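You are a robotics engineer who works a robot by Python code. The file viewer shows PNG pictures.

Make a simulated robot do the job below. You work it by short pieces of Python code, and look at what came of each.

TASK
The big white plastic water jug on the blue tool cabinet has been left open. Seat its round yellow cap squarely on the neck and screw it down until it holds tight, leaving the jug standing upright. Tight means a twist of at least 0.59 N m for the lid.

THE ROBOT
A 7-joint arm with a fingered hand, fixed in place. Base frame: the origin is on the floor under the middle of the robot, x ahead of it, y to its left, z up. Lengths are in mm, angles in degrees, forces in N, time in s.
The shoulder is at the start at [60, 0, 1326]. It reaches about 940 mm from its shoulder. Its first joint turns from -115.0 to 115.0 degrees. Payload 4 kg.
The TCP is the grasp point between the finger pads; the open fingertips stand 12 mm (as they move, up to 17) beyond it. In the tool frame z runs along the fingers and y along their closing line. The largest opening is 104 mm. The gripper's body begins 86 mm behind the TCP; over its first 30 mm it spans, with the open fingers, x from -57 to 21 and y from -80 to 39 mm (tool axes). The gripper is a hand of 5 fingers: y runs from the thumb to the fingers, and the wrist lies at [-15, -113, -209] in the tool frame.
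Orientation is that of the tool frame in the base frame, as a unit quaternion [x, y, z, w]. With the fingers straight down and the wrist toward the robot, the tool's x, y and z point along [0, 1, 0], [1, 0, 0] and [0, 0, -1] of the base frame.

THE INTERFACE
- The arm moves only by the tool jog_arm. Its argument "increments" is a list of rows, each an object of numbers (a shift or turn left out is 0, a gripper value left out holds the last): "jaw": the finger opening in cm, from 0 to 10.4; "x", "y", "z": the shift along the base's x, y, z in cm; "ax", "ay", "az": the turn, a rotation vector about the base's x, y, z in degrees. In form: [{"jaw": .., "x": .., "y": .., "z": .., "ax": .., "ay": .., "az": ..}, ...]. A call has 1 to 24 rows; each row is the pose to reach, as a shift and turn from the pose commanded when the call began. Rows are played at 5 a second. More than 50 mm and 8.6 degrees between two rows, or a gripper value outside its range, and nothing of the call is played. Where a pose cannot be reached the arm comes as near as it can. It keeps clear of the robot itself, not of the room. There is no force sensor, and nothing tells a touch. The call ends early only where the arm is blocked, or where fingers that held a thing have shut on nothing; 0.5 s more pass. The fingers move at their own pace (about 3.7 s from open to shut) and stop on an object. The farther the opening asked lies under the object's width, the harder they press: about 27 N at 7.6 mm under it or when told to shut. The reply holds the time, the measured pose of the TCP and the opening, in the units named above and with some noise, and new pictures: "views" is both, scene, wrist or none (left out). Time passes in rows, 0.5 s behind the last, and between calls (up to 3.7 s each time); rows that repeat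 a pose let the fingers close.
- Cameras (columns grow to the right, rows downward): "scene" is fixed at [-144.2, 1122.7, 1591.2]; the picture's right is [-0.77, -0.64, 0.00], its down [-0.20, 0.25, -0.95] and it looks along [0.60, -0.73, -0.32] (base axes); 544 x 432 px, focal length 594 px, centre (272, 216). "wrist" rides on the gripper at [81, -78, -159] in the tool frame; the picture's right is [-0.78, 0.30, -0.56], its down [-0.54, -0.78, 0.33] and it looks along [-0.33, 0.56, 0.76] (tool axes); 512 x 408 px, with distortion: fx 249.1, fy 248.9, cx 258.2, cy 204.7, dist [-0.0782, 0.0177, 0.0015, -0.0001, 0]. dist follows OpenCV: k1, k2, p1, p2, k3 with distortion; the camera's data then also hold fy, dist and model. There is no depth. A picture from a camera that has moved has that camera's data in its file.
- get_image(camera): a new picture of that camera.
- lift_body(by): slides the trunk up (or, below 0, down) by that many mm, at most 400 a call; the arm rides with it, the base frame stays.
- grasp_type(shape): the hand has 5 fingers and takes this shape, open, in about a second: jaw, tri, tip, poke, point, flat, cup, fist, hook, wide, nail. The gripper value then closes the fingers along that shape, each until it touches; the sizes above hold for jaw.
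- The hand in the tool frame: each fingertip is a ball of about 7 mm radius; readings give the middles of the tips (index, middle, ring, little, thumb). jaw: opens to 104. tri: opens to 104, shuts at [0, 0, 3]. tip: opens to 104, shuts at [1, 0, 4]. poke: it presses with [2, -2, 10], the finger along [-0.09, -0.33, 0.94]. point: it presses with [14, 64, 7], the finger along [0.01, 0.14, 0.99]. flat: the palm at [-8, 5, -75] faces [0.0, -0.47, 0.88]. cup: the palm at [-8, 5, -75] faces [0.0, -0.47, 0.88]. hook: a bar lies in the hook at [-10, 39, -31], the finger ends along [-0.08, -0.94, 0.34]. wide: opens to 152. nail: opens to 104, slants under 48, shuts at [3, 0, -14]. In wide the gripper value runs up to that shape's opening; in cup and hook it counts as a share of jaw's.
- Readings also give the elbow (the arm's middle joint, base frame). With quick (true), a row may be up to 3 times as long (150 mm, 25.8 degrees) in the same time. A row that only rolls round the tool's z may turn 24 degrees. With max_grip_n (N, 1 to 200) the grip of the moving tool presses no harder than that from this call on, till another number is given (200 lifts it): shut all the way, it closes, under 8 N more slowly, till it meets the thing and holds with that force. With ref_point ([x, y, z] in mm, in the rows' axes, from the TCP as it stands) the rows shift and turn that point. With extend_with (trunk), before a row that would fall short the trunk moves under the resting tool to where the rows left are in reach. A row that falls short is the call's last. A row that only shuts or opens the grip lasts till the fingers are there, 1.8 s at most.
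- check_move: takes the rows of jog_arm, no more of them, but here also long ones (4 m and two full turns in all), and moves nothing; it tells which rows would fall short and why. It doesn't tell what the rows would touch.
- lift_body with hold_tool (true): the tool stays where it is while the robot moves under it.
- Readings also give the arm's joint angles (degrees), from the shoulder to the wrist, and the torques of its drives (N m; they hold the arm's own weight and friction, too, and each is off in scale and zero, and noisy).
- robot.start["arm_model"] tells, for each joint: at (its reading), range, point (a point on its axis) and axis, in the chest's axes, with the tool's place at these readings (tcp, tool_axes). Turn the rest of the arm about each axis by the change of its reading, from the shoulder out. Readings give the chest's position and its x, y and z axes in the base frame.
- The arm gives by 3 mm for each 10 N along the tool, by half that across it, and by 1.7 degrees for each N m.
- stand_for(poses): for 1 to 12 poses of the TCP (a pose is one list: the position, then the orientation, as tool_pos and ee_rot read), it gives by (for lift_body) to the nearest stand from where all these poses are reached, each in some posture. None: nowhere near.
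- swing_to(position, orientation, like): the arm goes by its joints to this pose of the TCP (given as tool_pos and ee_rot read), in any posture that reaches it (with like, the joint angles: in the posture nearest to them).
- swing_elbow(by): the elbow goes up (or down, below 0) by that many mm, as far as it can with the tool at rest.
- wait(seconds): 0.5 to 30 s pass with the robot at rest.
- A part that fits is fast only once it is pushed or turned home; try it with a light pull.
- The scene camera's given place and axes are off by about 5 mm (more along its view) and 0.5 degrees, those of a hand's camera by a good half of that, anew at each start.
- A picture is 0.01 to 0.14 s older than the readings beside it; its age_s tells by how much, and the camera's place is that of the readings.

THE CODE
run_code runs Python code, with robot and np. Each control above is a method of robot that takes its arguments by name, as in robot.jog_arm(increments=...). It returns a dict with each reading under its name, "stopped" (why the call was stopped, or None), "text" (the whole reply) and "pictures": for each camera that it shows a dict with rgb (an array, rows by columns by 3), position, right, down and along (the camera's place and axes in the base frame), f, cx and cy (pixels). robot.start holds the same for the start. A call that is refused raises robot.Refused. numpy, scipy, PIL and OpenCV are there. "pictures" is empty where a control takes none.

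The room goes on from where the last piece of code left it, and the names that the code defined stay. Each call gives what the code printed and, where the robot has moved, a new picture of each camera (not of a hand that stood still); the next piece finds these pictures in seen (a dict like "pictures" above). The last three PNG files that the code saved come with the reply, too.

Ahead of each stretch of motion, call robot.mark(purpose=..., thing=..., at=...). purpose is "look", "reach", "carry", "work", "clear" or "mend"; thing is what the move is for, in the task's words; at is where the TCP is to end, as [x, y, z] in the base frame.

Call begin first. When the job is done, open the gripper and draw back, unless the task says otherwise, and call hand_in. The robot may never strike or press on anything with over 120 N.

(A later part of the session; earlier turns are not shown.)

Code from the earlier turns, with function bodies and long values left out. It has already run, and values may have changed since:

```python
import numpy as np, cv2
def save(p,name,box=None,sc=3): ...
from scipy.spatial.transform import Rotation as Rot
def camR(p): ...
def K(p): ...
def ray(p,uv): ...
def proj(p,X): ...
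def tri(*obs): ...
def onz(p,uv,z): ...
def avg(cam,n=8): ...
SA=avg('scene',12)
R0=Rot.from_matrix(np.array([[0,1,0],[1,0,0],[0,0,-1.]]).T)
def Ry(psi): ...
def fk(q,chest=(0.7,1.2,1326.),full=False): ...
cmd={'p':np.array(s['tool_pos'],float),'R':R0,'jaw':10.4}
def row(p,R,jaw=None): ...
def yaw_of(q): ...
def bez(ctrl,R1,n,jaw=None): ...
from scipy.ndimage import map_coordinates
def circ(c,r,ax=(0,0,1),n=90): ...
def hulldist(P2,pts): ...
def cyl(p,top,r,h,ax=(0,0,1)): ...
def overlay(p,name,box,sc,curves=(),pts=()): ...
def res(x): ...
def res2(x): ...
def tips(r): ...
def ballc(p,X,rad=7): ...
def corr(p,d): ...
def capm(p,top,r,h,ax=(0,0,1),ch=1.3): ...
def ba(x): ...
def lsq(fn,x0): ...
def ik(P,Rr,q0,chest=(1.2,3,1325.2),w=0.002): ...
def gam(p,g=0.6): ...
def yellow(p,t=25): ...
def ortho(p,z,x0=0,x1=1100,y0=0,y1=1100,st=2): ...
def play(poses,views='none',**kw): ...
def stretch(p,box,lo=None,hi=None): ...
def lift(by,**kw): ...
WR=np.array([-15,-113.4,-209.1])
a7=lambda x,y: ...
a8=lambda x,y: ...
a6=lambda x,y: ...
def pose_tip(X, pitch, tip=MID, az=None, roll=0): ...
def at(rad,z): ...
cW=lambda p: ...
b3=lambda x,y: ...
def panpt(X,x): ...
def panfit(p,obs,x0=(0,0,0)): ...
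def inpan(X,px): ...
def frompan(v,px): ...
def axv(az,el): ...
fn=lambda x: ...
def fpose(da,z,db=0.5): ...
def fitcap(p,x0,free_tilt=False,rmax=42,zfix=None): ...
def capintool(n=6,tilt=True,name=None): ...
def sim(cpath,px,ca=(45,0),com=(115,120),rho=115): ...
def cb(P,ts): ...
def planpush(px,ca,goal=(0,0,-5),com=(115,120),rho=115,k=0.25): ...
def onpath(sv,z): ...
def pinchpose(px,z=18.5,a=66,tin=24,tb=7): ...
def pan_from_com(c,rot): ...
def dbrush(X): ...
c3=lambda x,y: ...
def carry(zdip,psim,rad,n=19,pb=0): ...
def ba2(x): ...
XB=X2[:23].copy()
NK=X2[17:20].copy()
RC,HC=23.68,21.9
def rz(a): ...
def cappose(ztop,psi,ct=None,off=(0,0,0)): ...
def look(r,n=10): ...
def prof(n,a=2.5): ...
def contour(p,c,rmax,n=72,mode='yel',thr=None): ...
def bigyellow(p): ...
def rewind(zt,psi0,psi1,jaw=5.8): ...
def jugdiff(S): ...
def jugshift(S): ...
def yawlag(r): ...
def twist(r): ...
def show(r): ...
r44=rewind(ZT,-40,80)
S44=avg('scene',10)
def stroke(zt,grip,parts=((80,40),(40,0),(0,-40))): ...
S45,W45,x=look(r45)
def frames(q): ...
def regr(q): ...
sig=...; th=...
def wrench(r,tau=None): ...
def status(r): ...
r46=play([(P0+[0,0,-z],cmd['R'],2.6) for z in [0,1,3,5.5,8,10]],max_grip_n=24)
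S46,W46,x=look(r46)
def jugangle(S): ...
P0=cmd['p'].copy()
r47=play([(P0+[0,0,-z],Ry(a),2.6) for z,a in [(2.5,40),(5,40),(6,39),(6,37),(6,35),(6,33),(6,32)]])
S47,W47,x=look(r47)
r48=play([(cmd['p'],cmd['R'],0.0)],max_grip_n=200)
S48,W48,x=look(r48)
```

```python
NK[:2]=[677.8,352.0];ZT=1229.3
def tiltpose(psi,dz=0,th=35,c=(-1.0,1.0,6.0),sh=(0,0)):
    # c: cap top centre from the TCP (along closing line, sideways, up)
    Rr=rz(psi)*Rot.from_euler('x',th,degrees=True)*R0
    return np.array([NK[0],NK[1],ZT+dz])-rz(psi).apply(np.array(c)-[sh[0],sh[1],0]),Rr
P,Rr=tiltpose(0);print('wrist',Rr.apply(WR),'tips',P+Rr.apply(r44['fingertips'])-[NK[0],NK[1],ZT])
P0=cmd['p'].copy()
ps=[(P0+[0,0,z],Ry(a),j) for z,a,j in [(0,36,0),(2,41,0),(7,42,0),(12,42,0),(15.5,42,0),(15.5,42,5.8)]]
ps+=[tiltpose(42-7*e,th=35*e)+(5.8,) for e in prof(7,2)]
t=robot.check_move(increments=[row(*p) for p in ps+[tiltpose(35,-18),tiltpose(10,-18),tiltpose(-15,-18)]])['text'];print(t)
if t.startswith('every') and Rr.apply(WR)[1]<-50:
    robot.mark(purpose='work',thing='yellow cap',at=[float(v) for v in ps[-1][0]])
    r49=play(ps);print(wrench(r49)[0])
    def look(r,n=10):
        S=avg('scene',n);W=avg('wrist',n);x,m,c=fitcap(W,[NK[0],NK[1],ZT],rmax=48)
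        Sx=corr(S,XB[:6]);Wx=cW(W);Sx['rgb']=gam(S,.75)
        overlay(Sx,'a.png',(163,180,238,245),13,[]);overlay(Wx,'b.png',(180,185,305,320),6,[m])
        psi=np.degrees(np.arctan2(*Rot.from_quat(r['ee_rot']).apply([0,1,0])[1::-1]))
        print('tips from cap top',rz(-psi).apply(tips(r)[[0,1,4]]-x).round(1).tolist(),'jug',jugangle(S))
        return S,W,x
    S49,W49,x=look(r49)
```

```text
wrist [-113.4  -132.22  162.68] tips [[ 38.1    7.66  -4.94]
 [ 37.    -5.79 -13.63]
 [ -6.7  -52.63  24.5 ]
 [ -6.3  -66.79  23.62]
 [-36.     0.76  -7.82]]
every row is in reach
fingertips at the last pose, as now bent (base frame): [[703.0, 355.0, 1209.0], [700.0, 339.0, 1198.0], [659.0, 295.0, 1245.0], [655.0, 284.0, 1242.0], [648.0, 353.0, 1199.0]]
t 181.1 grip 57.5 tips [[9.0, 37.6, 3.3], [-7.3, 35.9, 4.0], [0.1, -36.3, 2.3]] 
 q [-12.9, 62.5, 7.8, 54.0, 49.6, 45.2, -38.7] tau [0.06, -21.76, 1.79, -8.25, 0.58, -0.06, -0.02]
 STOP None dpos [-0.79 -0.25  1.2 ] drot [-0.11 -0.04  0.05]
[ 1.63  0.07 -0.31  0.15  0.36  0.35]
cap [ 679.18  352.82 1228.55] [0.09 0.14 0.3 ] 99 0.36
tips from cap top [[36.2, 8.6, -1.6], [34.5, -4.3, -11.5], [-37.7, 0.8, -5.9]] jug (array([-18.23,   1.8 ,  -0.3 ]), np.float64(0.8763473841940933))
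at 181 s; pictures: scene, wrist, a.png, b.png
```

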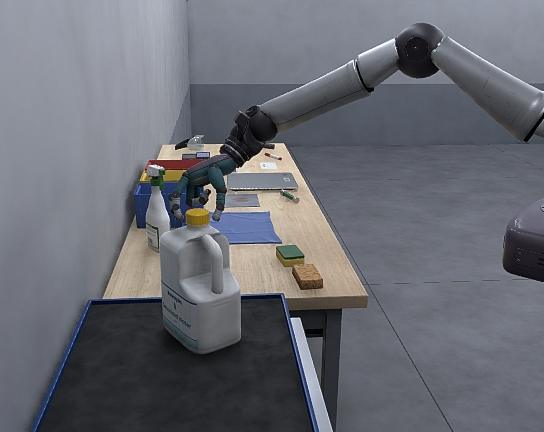

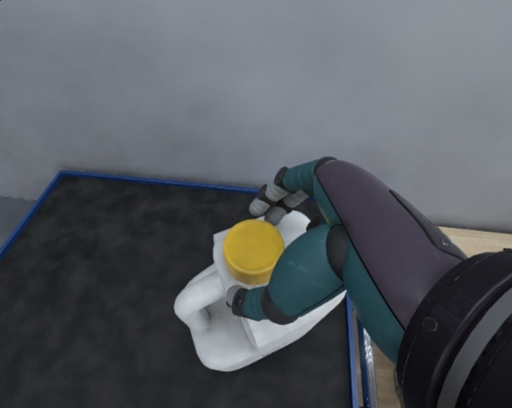

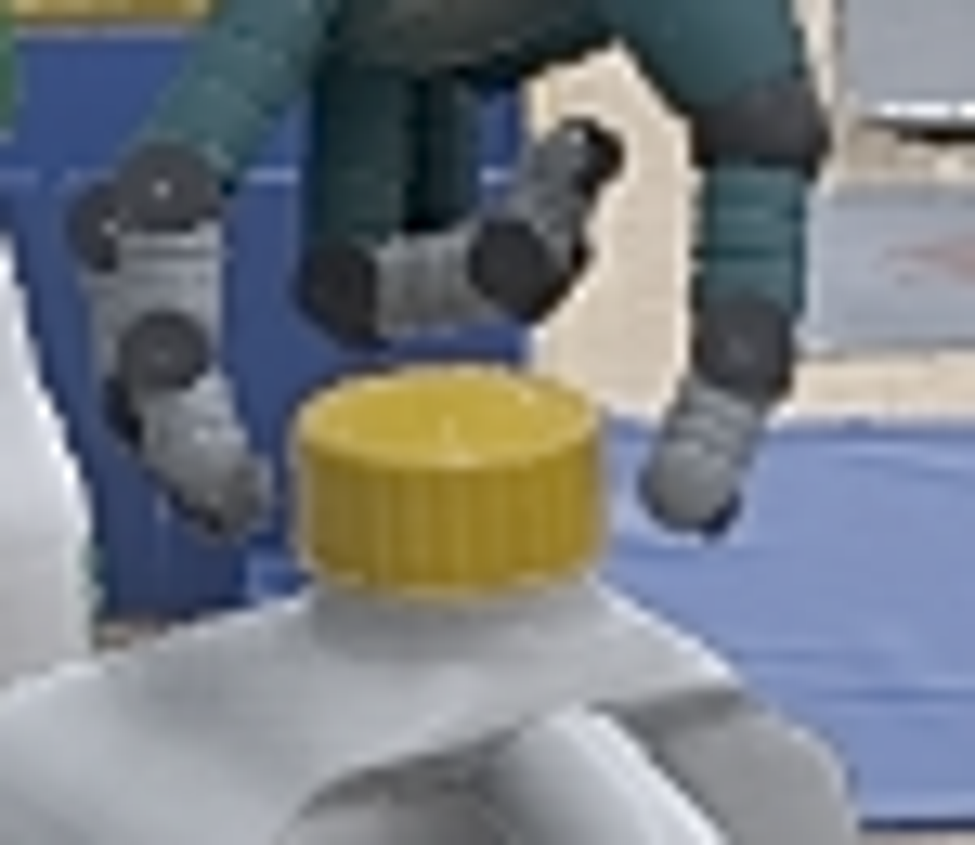

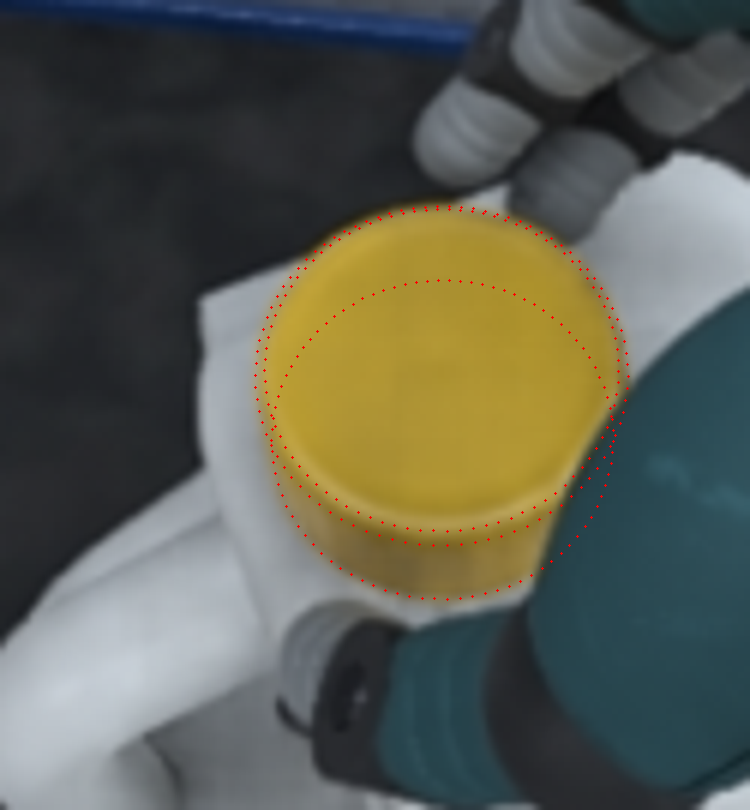

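```python
CC=(-1.8,1.3,8.2);W0b=wrench(r49)[0]
def status(r):
    print('  wrench',wrench(r)[0]-W0b,'lag',round(yawlag(r),2),'-> Nm',round(yawlag(r)/1.7,2),'twist',round(twist(r),1))
robot.mark(purpose='work',thing='yellow cap',at=[float(v) for v in tiltpose(20,c=CC)[0]])
ps=[tiltpose(35,0,c=CC)+(5.3,),tiltpose(35,0,c=CC)+(0,)]+[tiltpose(35,-z,c=CC)+(0,) for z in [1,3,6,9,12,14]]
r50=play(ps,max_grip_n=24);status(r50)
S50,W50,x=look(r50)
```

```text
t 183.9 grip 36.7 tips [[8.7, 22.9, 3.7], [-8.1, 24.9, 2.0], [2.4, -29.5, 3.1]] 
 q [-12.8, 64.0, 8.2, 52.4, 49.7, 45.3, -39.1] tau [0.3, -10.48, -2.23, -2.02, -1.75, -1.21, -0.38]
 STOP None dpos [-0.32  0.63 11.5 ] drot [ 0.45 -0.37  0.24]
  wrench [  1.37   0.67 -17.85  -0.11  -0.23  -0.5 ] lag 0.24 -> Nm 0.14 twist -2.1
cap [ 678.33  353.6  1226.23] [0.14 0.24 0.41] 80 0.28
tips from cap top [[23.4, 7.6, -5.4], [25.5, -7.1, -13.7], [-28.9, 2.1, -9.1]] jug (array([-18.21,   1.94,  -0.33]), np.float64(0.8773489417369081))
at 184 s; pictures: scene, wrist, a.png, b.png
```

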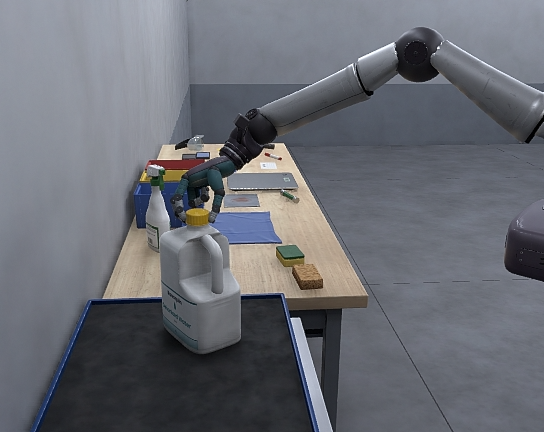

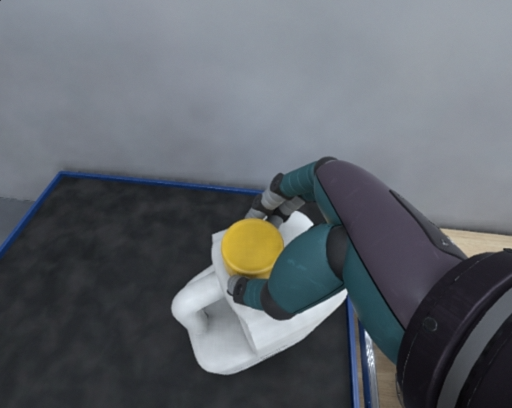

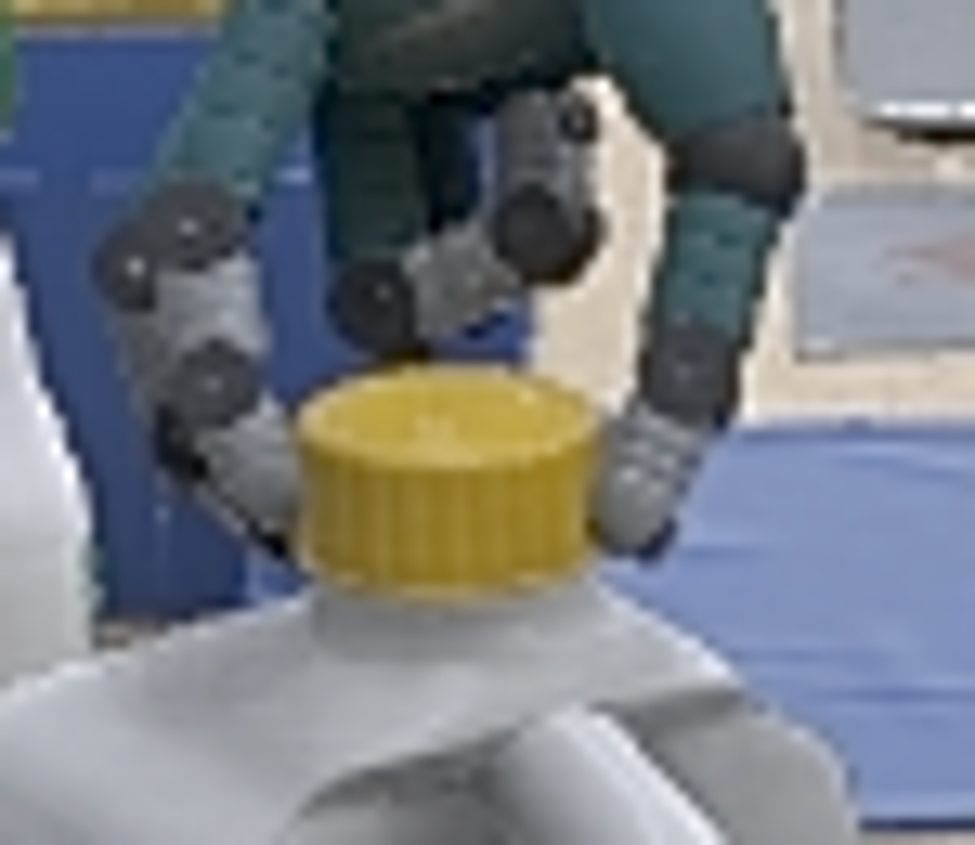

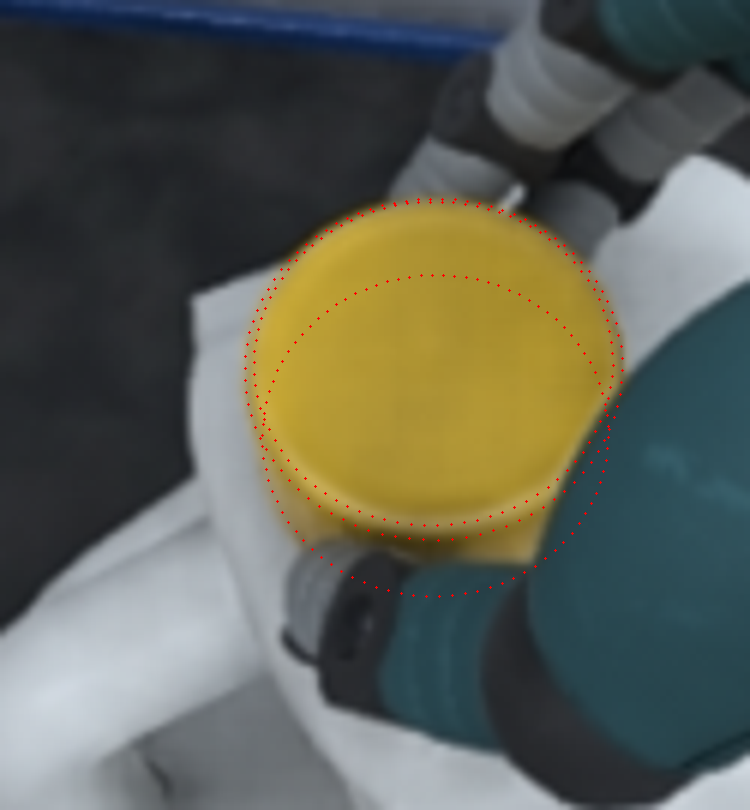

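```python
psi=35;TS=[]
for step in [6,5,5,5]:
    r=play([tiltpose(psi-step*e,-14,c=CC)+(0,) for e in (0.3,0.7,1)]);psi-=step;status(r)
    S=avg('scene',6);W=avg('wrist',6);ja=jugangle(S)[0][0];print('  psi',psi,'jug',ja);TS.append((psi,r,S,W))
    if r['stopped'] or yawlag(r)>1.5 or ja<-20 or twist(r)>7.5:break
r51=r;S51,W51,x=look(r51)
```

```text
t 184.9 grip 36.7 tips [[8.7, 22.9, 3.7], [-6.0, 26.5, 4.0], [0.0, -29.9, 2.8]] 
 q [-13.0, 61.4, 8.4, 57.6, 51.4, 39.4, -37.9] tau [0.99, -9.16, -3.7, 0.21, -1.92, -1.58, -0.31]
 STOP None dpos [-0.8  -0.84 13.5 ] drot [ 0.25 -0.2   1.  ]
  wrench [ -2.03  -1.46 -19.81  -0.09  -0.81  -1.4 ] lag 1.0 -> Nm 0.59 twist 1.3
  psi 29 jug -18.228299532948867
t 185.7 grip 36.7 tips [[10.0, 24.9, 3.9], [-7.6, 26.0, 4.7], [-1.7, -28.8, 2.1]] 
 q [-13.4, 59.4, 8.4, 61.6, 53.2, 34.3, -36.2] tau [1.86, -9.04, -3.37, -0.38, -1.58, -1.92, -0.24]
 STOP None dpos [-2.37  1.76 12.  ] drot [0.47 0.28 1.24]
  wrench [ -0.04  -1.21 -19.59  -0.01  -0.76  -1.37] lag 1.24 -> Nm 0.73 twist 2.9
  psi 24 jug -18.243689266040334
t 186.9 grip 36.7 tips [[10.0, 24.9, 3.9], [-6.9, 27.8, 4.4], [-4.1, -27.7, 2.6]] 
 q [-13.9, 57.3, 8.8, 65.9, 55.1, 28.4, -35.3] tau [3.6, -8.4, -4.52, 0.38, -1.5, -2.07, -0.34]
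 STOP None dpos [-4.03  1.64 12.5 ] drot [ 0.23 -0.15  1.35]
  wrench [ -0.5   -4.25 -19.98   0.27  -0.94  -1.36] lag 1.35 -> Nm 0.8 twist 5.6
  psi 19 jug -18.247212411654544
t 187.9 grip 36.8 tips [[10.0, 24.9, 3.9], [-6.1, 27.9, 4.8], [-6.0, -27.5, 1.8]] 
 q [-15.5, 55.6, 7.3, 69.0, 58.5, 23.8, -34.3] tau [3.01, -8.5, -4.28, 0.68, -1.29, -1.91, -0.18]
 STOP None dpos [-1.06  2.93 12.5 ] drot [ 0.18 -0.32  1.4 ]
  wrench [ -2.17  -4.13 -18.56  -0.07  -0.85  -1.61] lag 1.4 -> Nm 0.83 twist 8.0
  psi 14 jug -19.610331522266655
cap [ 680.58  352.21 1226.89] [0.18 0.15 0.37] 81 0.38
tips from cap top [[23.7, 12.7, -4.6], [26.7, 0.1, -14.5], [-28.7, -1.6, -12.4]] jug (array([-19.61,   2.82,  -0.52]), np.float64(0.8503993857955539))
at 188 s; pictures: scene, wrist, a.png, b.png
```

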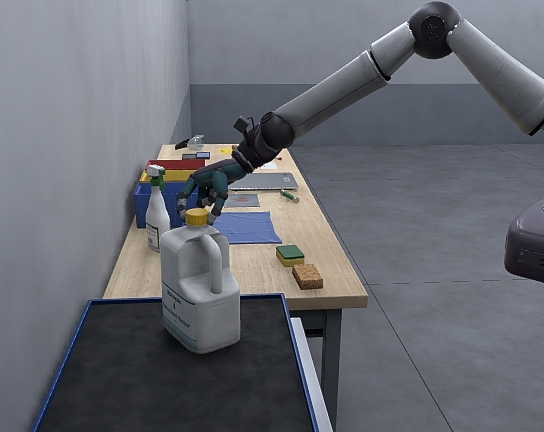

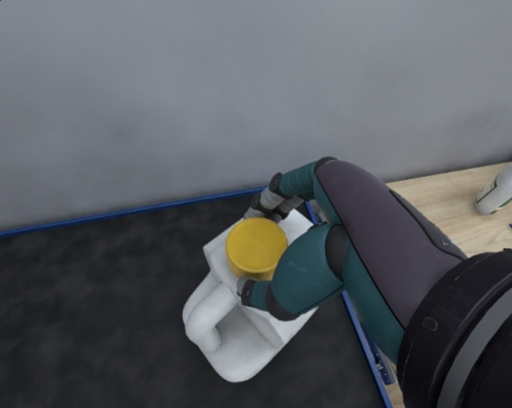

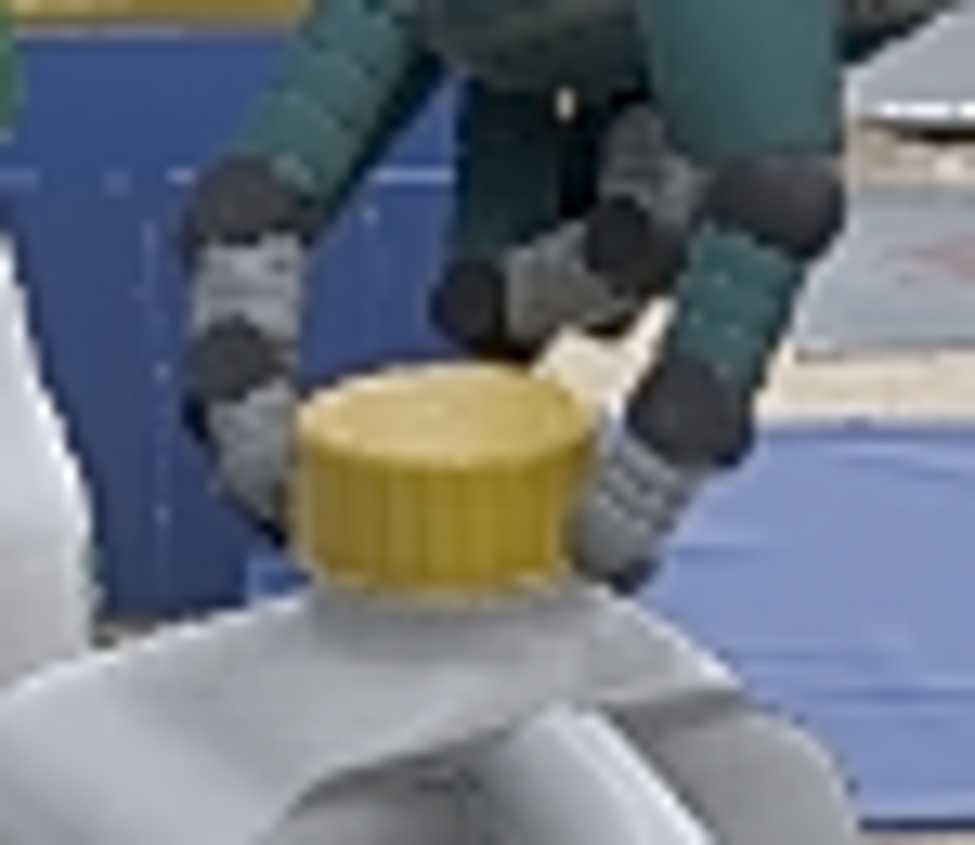

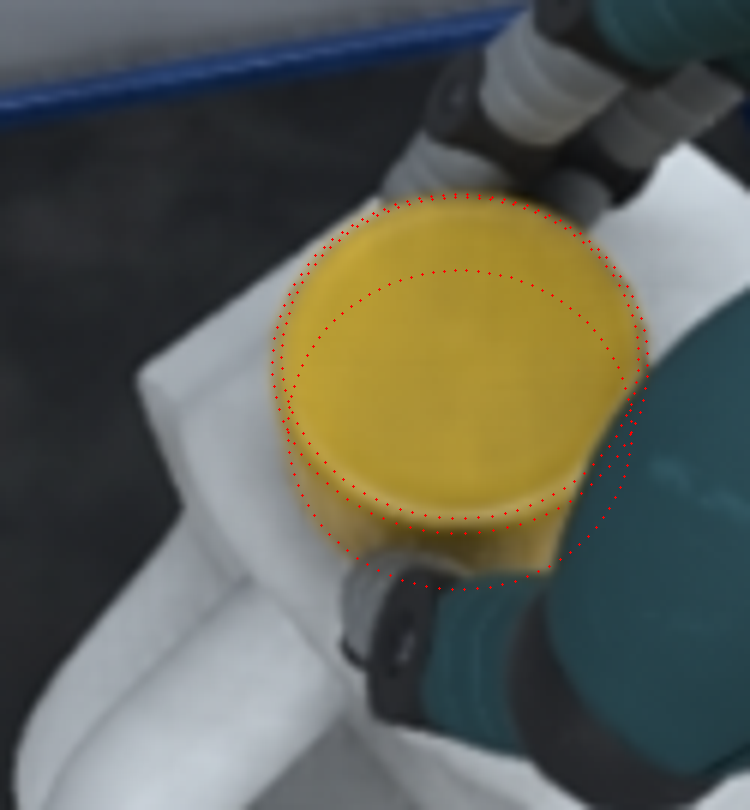

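```python
robot.mark(purpose='clear',thing='yellow cap',at=[float(v) for v in tiltpose(19,0,c=CC)[0]])
ps=[tiltpose(a,z,c=CC)+(j,) for a,z,j in [(16,-14,0),(19,-13,0),(20,-9,0),(20,-5,0),(20,-2,0),(20,-2,6.6)]]
r52=play(ps);status(r52)
S52,W52,x=look(r52)
def ribs(S):
    Sx=corr(S,XB[:6]);g=cv2.cvtColor(S['rgb'],cv2.COLOR_RGB2GRAY).astype(float)
    ja=jugangle(S)[0];c=np.array([677.8+ja[1]-1.9,352+ja[2]+0.4])
    an=np.arange(137-45,137+35,0.5);v=np.mean([map_coordinates(g,(proj(Sx,np.c_[c[0]+RC*np.cos(np.radians(an)),c[1]+RC*np.sin(np.radians(an)),np.full(len(an),z)])-.5).T[::-1],order=3) for z in range(1214,1225,2)],0)
    v=v-np.polyval(np.polyfit(an,v,3),an);w=np.hanning(len(an));Ns=np.arange(16,50)
    F=np.array([np.sum(v*w*np.exp(-1j*n*np.radians(an-137))) for n in Ns]);return Ns,F
seq=[('44',S44),('45',S45),('46',S46),('48',S48),('49',S49),('50',S50)]+[(str(t[0]),t[2]) for t in TS]+[('52',S52)]
FF=[ribs(S) for _,S in seq];k=np.argmax(sum(abs(F) for _,F in FF));n=FF[0][0][k];print('ribs',n,360/n)
for (nm,_),(_,F) in zip(seq,FF):print(nm,abs(F[k]).round(),(-np.degrees(np.angle(F[k]))/n).round(1))
def wrench2(r,rb):
    q=r['joint angles'];F,P=frames(q);J=np.array([np.r_[np.cross(a,P-p),a] for p,a,_ in F])
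    d=np.array(r['joint torques'])-regr(q)@th-np.mean([np.array(b['joint torques'])-regr(b['joint angles'])@th for b in rb],0)
    sg=np.hypot(sig,0.06*d);A_=np.vstack([J/sg[:,None],np.diag([1/5,1/5,1/50,1/0.15,1/0.15,1/5])])
    return np.linalg.lstsq(A_,np.r_[d/sg,np.zeros(6)],rcond=None)[0],np.sqrt(np.diag(np.linalg.inv(A_.T@A_)))[5]
for r in [r50]+[t[1] for t in TS]:print(wrench2(r,[r49,r52]))
```

```text
t 190.4 grip 65.0 tips [[9.6, 40.7, 3.9], [-9.9, 39.8, 4.5], [0.0, -40.6, 3.0]] 
 q [-14.4, 56.8, 7.5, 66.1, 56.2, 29.0, -35.5] tau [-0.28, -20.81, 1.2, -7.68, 0.35, -0.14, 0.01]
 STOP None dpos [-0.94  0.61  0.3 ] drot [0.12 0.01 0.08]
  wrench [-0.68 -0.02 -0.16 -0.01 -0.13 -0.18] lag 0.08 -> Nm 0.04 twist -0.2
cap [ 679.21  351.66 1228.65] [0.11 0.11 0.28] 101 0.34
tips from cap top [[40.6, 10.5, -6.9], [39.7, -5.1, -18.6], [-40.7, 2.1, -11.7]] jug (array([-19.65,   2.94,  -0.59]), np.float64(0.8481511254863268))
ribs 24 15.0
44 207.0 2.1
45 206.0 7.5
46 199.0 2.9
48 207.0 2.6
49 197.0 2.7
50 196.0 2.8
29 196.0 2.6
24 206.0 1.5
19 199.0 0.2
14 209.0 -2.5
52 207.0 -2.5
(array([  2.66,   1.02, -18.38,  -0.04,  -0.04,  -0.25]), np.float64(0.1732090054366978))
(array([  2.57,   0.18, -21.39,  -0.07,  -0.11,  -0.61]), np.float64(0.17387653909643846))
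(array([  3.91,  -0.05, -20.61,  -0.04,  -0.12,  -0.68]), np.float64(0.17234884323393235))
(array([  4.04,  -2.77, -20.55,   0.  ,  -0.13,  -0.63]), np.float64(0.17403723201492075))
(array([  2.58,  -2.62, -19.8 ,  -0.08,  -0.13,  -0.86]), np.float64(0.17114153710140495))
at 190 s; pictures: scene, wrist, a.png, b.png
```

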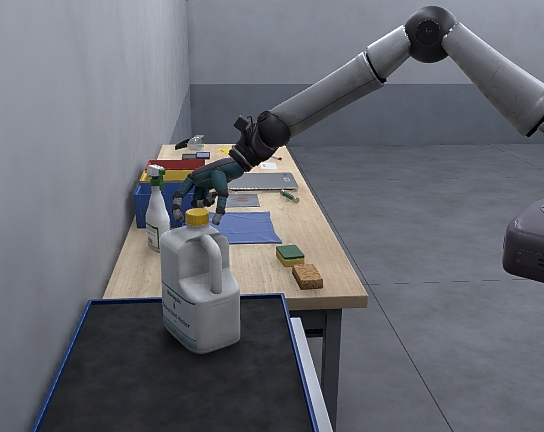

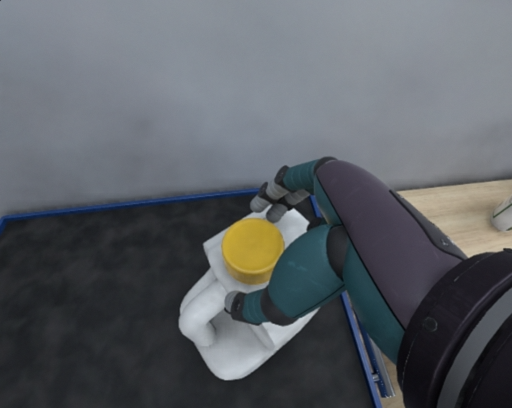

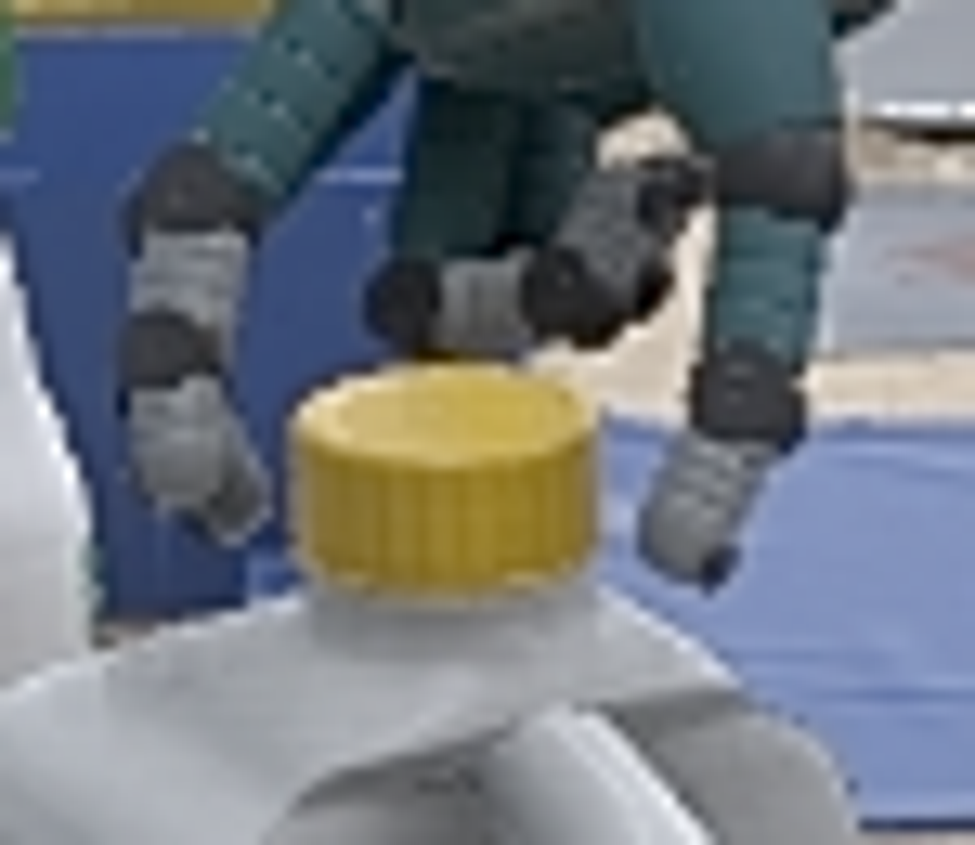

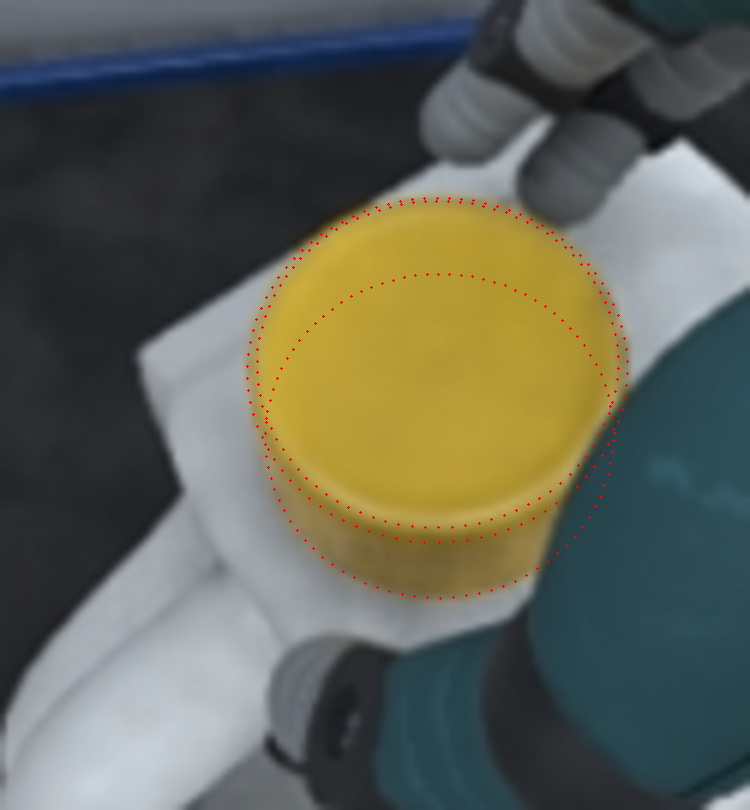

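```python
NK[:2]=[678.8,351.7];CC=(-1.6,1.0,6.8);TH=38
def ribphase(S): Ns,F=ribs(S);return -np.degrees(np.angle(F[8]))/24
ph0=ribphase(S52);j0=jugangle(S52)[0][0]
robot.mark(purpose='work',thing='yellow cap',at=[float(v) for v in tiltpose(0,th=TH,c=CC)[0]])
ps=[tiltpose(20,0,TH,CC)+(5.8,),tiltpose(20,0,TH,CC)+(0,)]+[tiltpose(a,-z,TH,CC)+(0,) for a,z in [(20,1),(20,4),(20,8),(19,12),(17.5,16),(15.5,19),(13,20.5),(11,21),(10,21)]]
r=play(ps,max_grip_n=200);psi=10;TS2=[]
for step in [0,4,4,4,4]:
    if step:
        r=play([tiltpose(psi-step*e,-21,TH,CC,sh=(0,(10-psi+step*e)/10))+(0,) for e in (0.3,0.7,1)]);psi-=step
    S=avg('scene',6);ja=jugangle(S)[0][0];adv=((ph0-ribphase(S))-(j0-ja)+3)%15-3
    print('  psi',psi,'jug',round(ja,1),'cap advance',round(adv,1),'Nm by lag',round(yawlag(r)/1.7,2),'twist',round(twist(r),1),wrench2(r,[r49,r52])[0]);TS2.append((psi,r,S))
    if r['stopped'] or adv>3.5 or ja<j0-1.2 or twist(r)>7.5 or r['tool_pos'][2]-cmd['p'][2]<13:break
r53=r;S53,W53,x=look(r53)
```

```text
t 194.0 grip 35.8 tips [[12.2, 25.5, 5.1], [-6.1, 28.1, 4.2], [-1.2, -27.8, 1.7]] 
 q [-12.1, 55.6, 12.7, 71.8, 63.2, 18.9, -37.8] tau [0.21, -1.33, -3.81, 5.53, -1.9, -1.65, -0.6]
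 STOP None dpos [-1.65  0.91 17.7 ] drot [ 0.79 -0.43  1.16]
  psi 10 jug -19.6 cap advance 0.0 Nm by lag 0.68 twist 4.2 [  2.05   1.46 -30.93  -0.06  -0.1   -0.63]
t 195.0 grip 35.9 tips [[12.2, 25.5, 5.1], [-6.0, 27.6, 5.5], [-3.6, -26.8, 1.6]] 
 q [-12.0, 54.6, 14.1, 74.1, 65.6, 14.1, -38.1] tau [1.38, -0.84, -4.44, 6.08, -1.6, -1.82, -0.55]
 STOP None dpos [-3.35 -1.07 18.9 ] drot [ 0.77 -0.42  1.31]
  psi 6 jug -19.6 cap advance 0.4 Nm by lag 0.77 twist 6.7 [  0.89  -0.79 -30.45  -0.06  -0.09  -0.77]
t 196.0 grip 35.7 tips [[12.2, 25.5, 5.1], [-6.1, 29.1, 5.4], [-3.9, -26.7, 1.8]] 
 q [-12.4, 53.7, 14.9, 76.1, 67.9, 9.4, -37.8] tau [1.71, -1.4, -5.15, 5.44, -1.2, -2.27, -0.47]
 STOP None dpos [-2.81  0.54 19.  ] drot [ 0.57 -0.38  1.38]
  psi 2 jug -19.6 cap advance 1.8 Nm by lag 0.81 twist 7.0 [  2.31  -0.62 -30.6   -0.13  -0.12  -0.95]
t 197.1 grip 35.7 tips [[12.0, 27.1, 4.2], [-4.9, 30.3, 4.8], [-5.8, -26.0, 1.4]] 
 q [-11.7, 53.2, 17.5, 77.8, 71.3, 4.5, -39.5] tau [2.34, -0.83, -4.8, 5.17, -0.77, -2.3, -0.42]
 STOP None dpos [-4.31 -0.14 19.3 ] drot [ 0.81 -0.27  1.74]
  psi -2 jug -19.7 cap advance 2.9 Nm by lag 1.02 twist 9.4 [  0.9   -2.08 -29.17  -0.07  -0.07  -0.96]
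cap [ 680.2   352.61 1228.86] [0.17 0.1  0.3 ] 90 0.37
tips from cap top [[23.0, 11.1, -3.7], [26.2, -1.7, -14.7], [-30.1, -4.6, -12.9]] jug (array([-19.65,   2.93,  -0.81]), np.float64(0.8483463241315259))
at 197 s; pictures: scene, wrist, a.png, b.png
```

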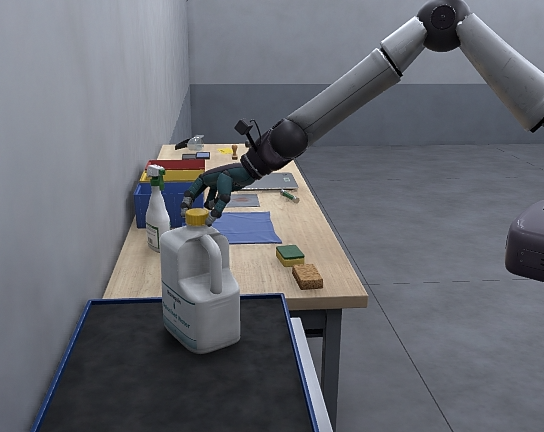

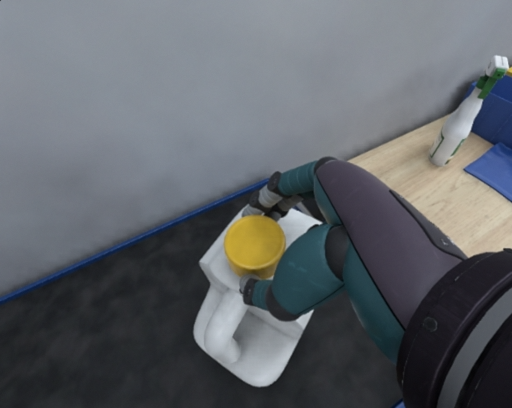

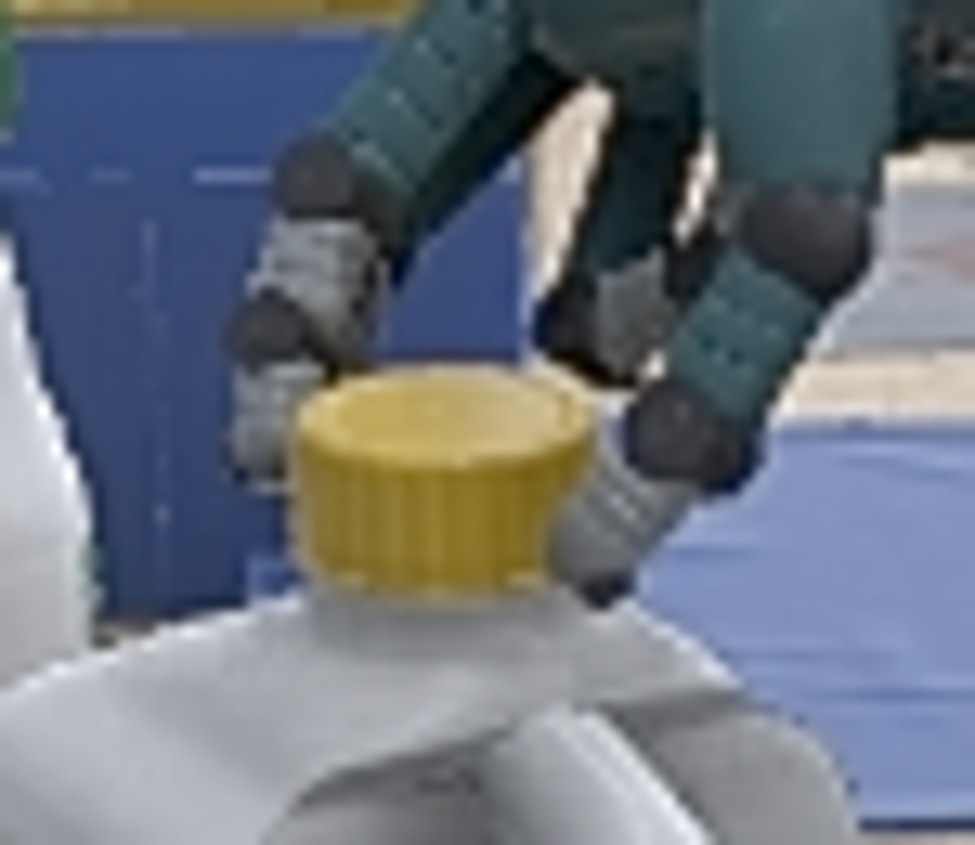

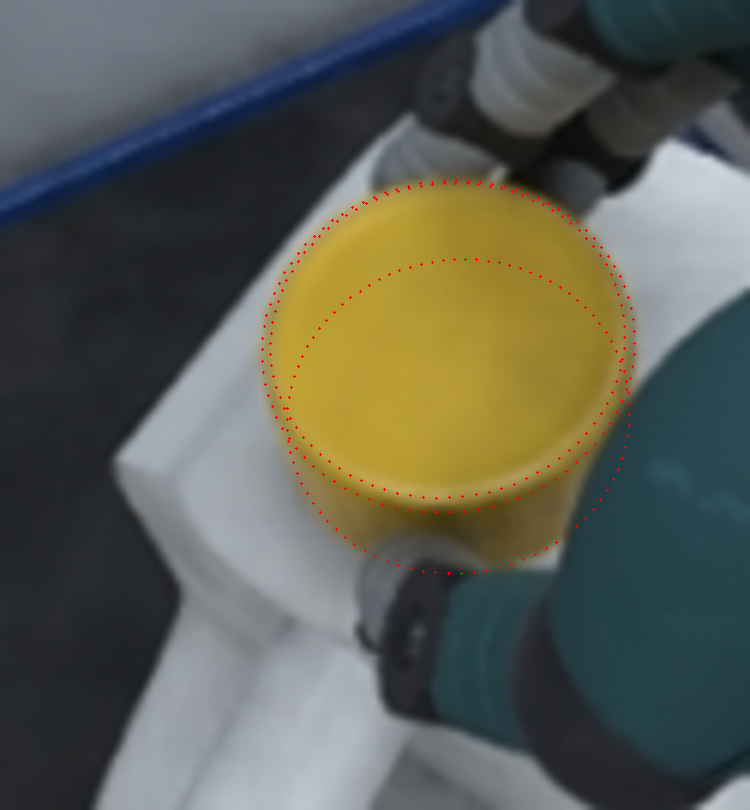

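```python
END=np.array([560,260,1380.])
robot.mark(purpose='clear',thing='yellow cap',at=[float(v) for v in END])
ps=[tiltpose(a,z,TH,CC,sh=(0,k))+(j,) for a,z,k,j in [(1,-21,1,0),(4,-18,.7,0),(6,-13,.4,0),(6,-8,.2,0),(6,-3.5,0,0),(6,-3.5,0,6.8)]]
sv=dict(cmd);cmd['p'],cmd['R'],cmd['jaw']=ps[-1]
ps+=bez([cmd['p']+[0,-8,110],END],Rot.from_euler('x',10,degrees=True)*Ry(6),11,jaw=10.4);cmd.update(sv)
t=robot.check_move(increments=[row(*p) for p in ps])['text'];print(t)
if t.startswith('every'):
    r54=play(ps)
    S54=avg('scene',12);W54=avg('wrist',8);ja=jugangle(S54)
    print('jug',ja,'cap advance kept',((ph0-ribphase(S54))-(j0-ja[0][0])+3)%15-3)
    save(gam(S54,.8),'a.png',(135,195,265,365),6);save(gam(W54,.8),'b.png',None,2)
    save((np.abs(S54['rgb'].astype(int)-SA['rgb'].astype(int)).clip(0,63)*4).astype(np.uint8),'c.png',None,2)
```

```text
every row is in reach
fingertips at the last pose, as now bent (base frame): [[585.0, 276.0, 1378.0], [590.0, 259.0, 1375.0], [558.0, 224.0, 1441.0], [558.0, 211.0, 1444.0], [534.0, 252.0, 1378.0]]
t 201.7 grip 96.5 tips [[9.4, 58.7, 2.7], [-9.5, 58.9, 4.2], [0.4, -59.9, 1.4]] 
 q [-59.5, 22.1, -41.8, 94.3, 21.1, 30.3, 8.0] tau [-0.67, -11.97, -2.56, -8.13, -0.11, -0.87, 0.1]
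 STOP None dpos [-2.1  0.4 -0.1] drot [ 0.16 -0.21  0.08]
jug (array([-19.68,   2.94,  -0.81]), np.float64(0.8456217780004534)) cap advance kept 2.7340108734005657
at 203 s; pictures: scene, wrist, a.png, b.png, c.png
```

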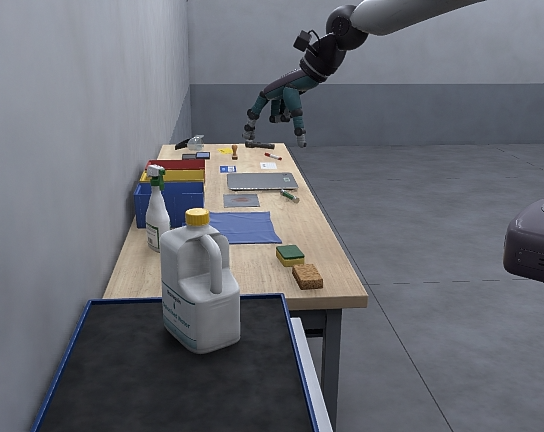

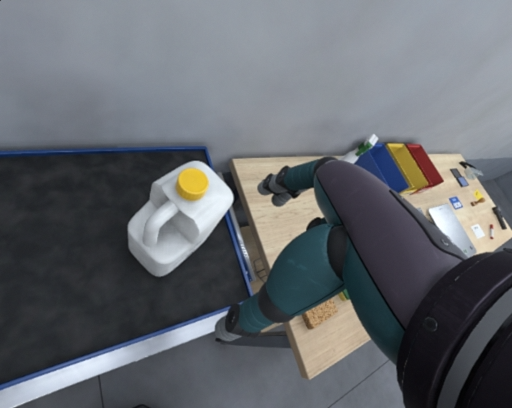

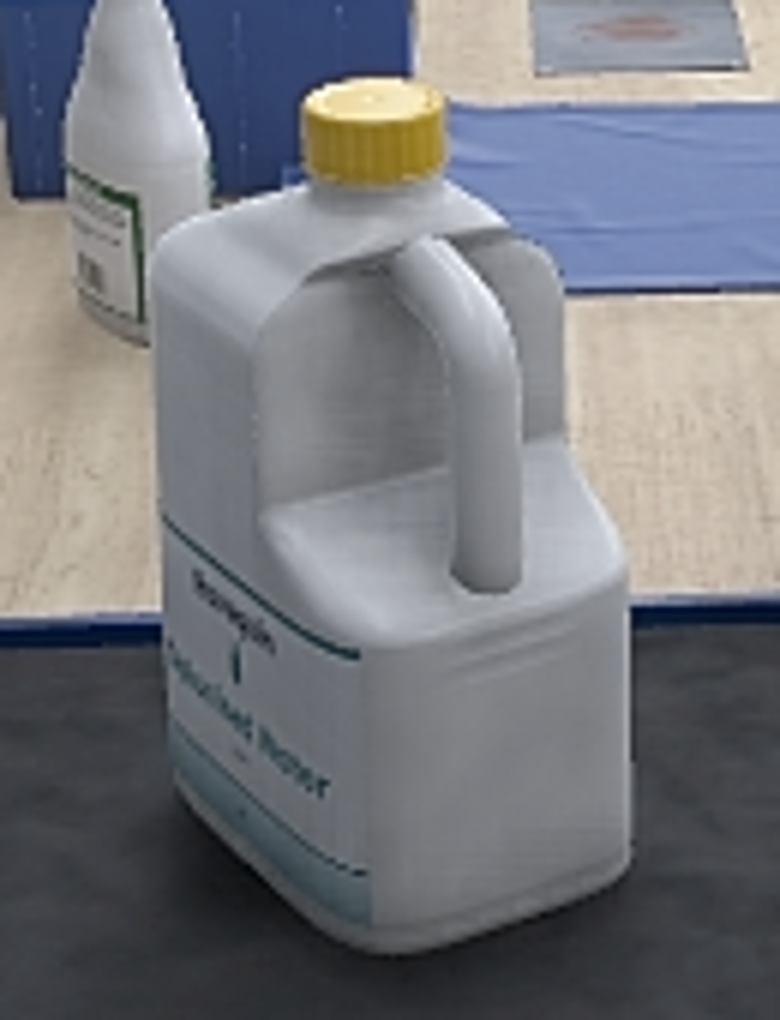

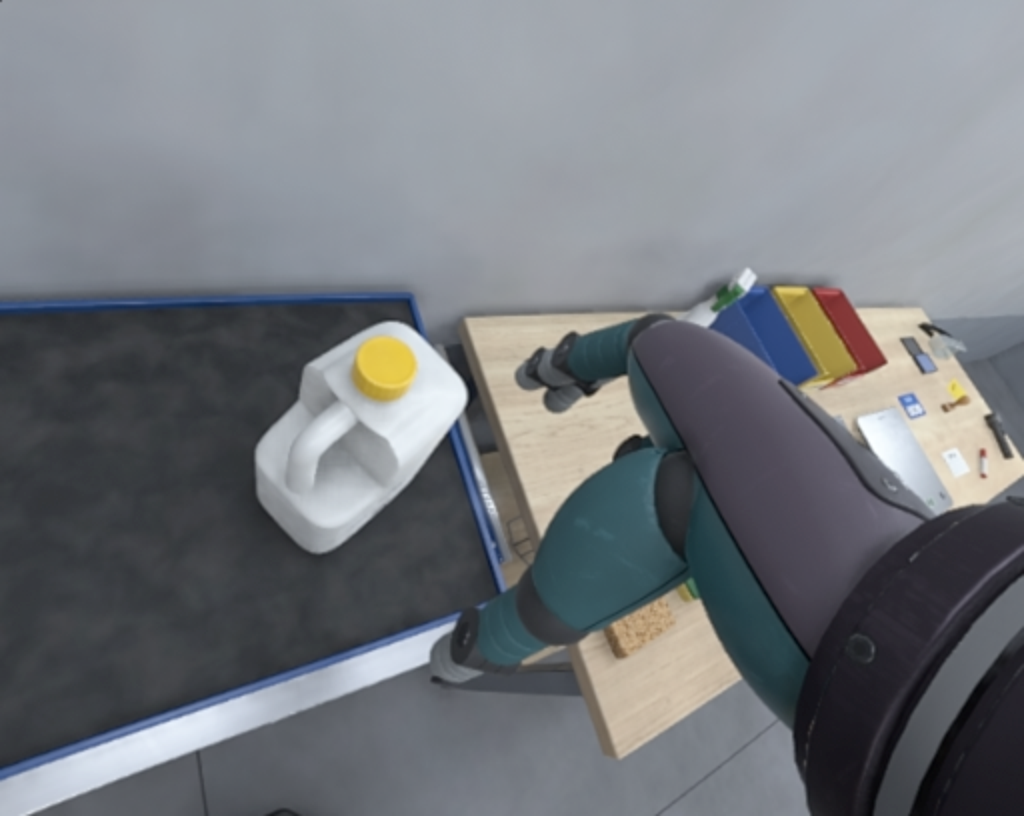

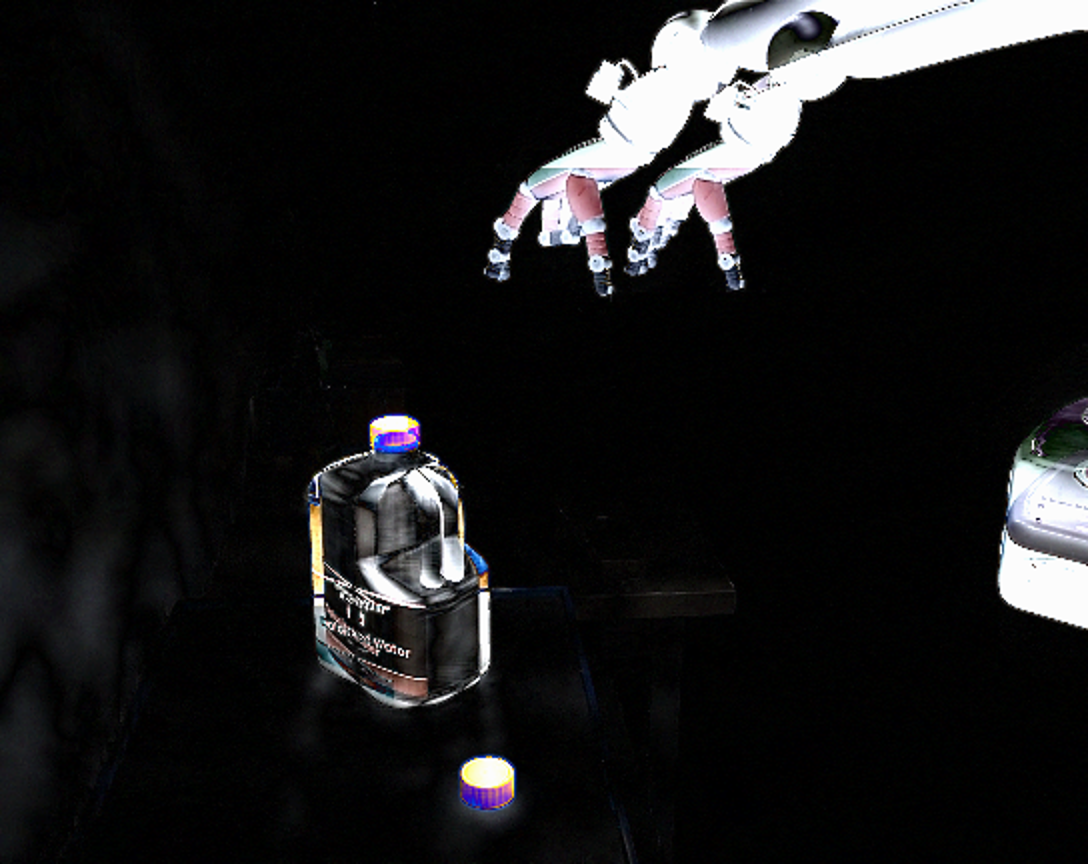

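Request:
hand_in()

```text
Handed in.
```

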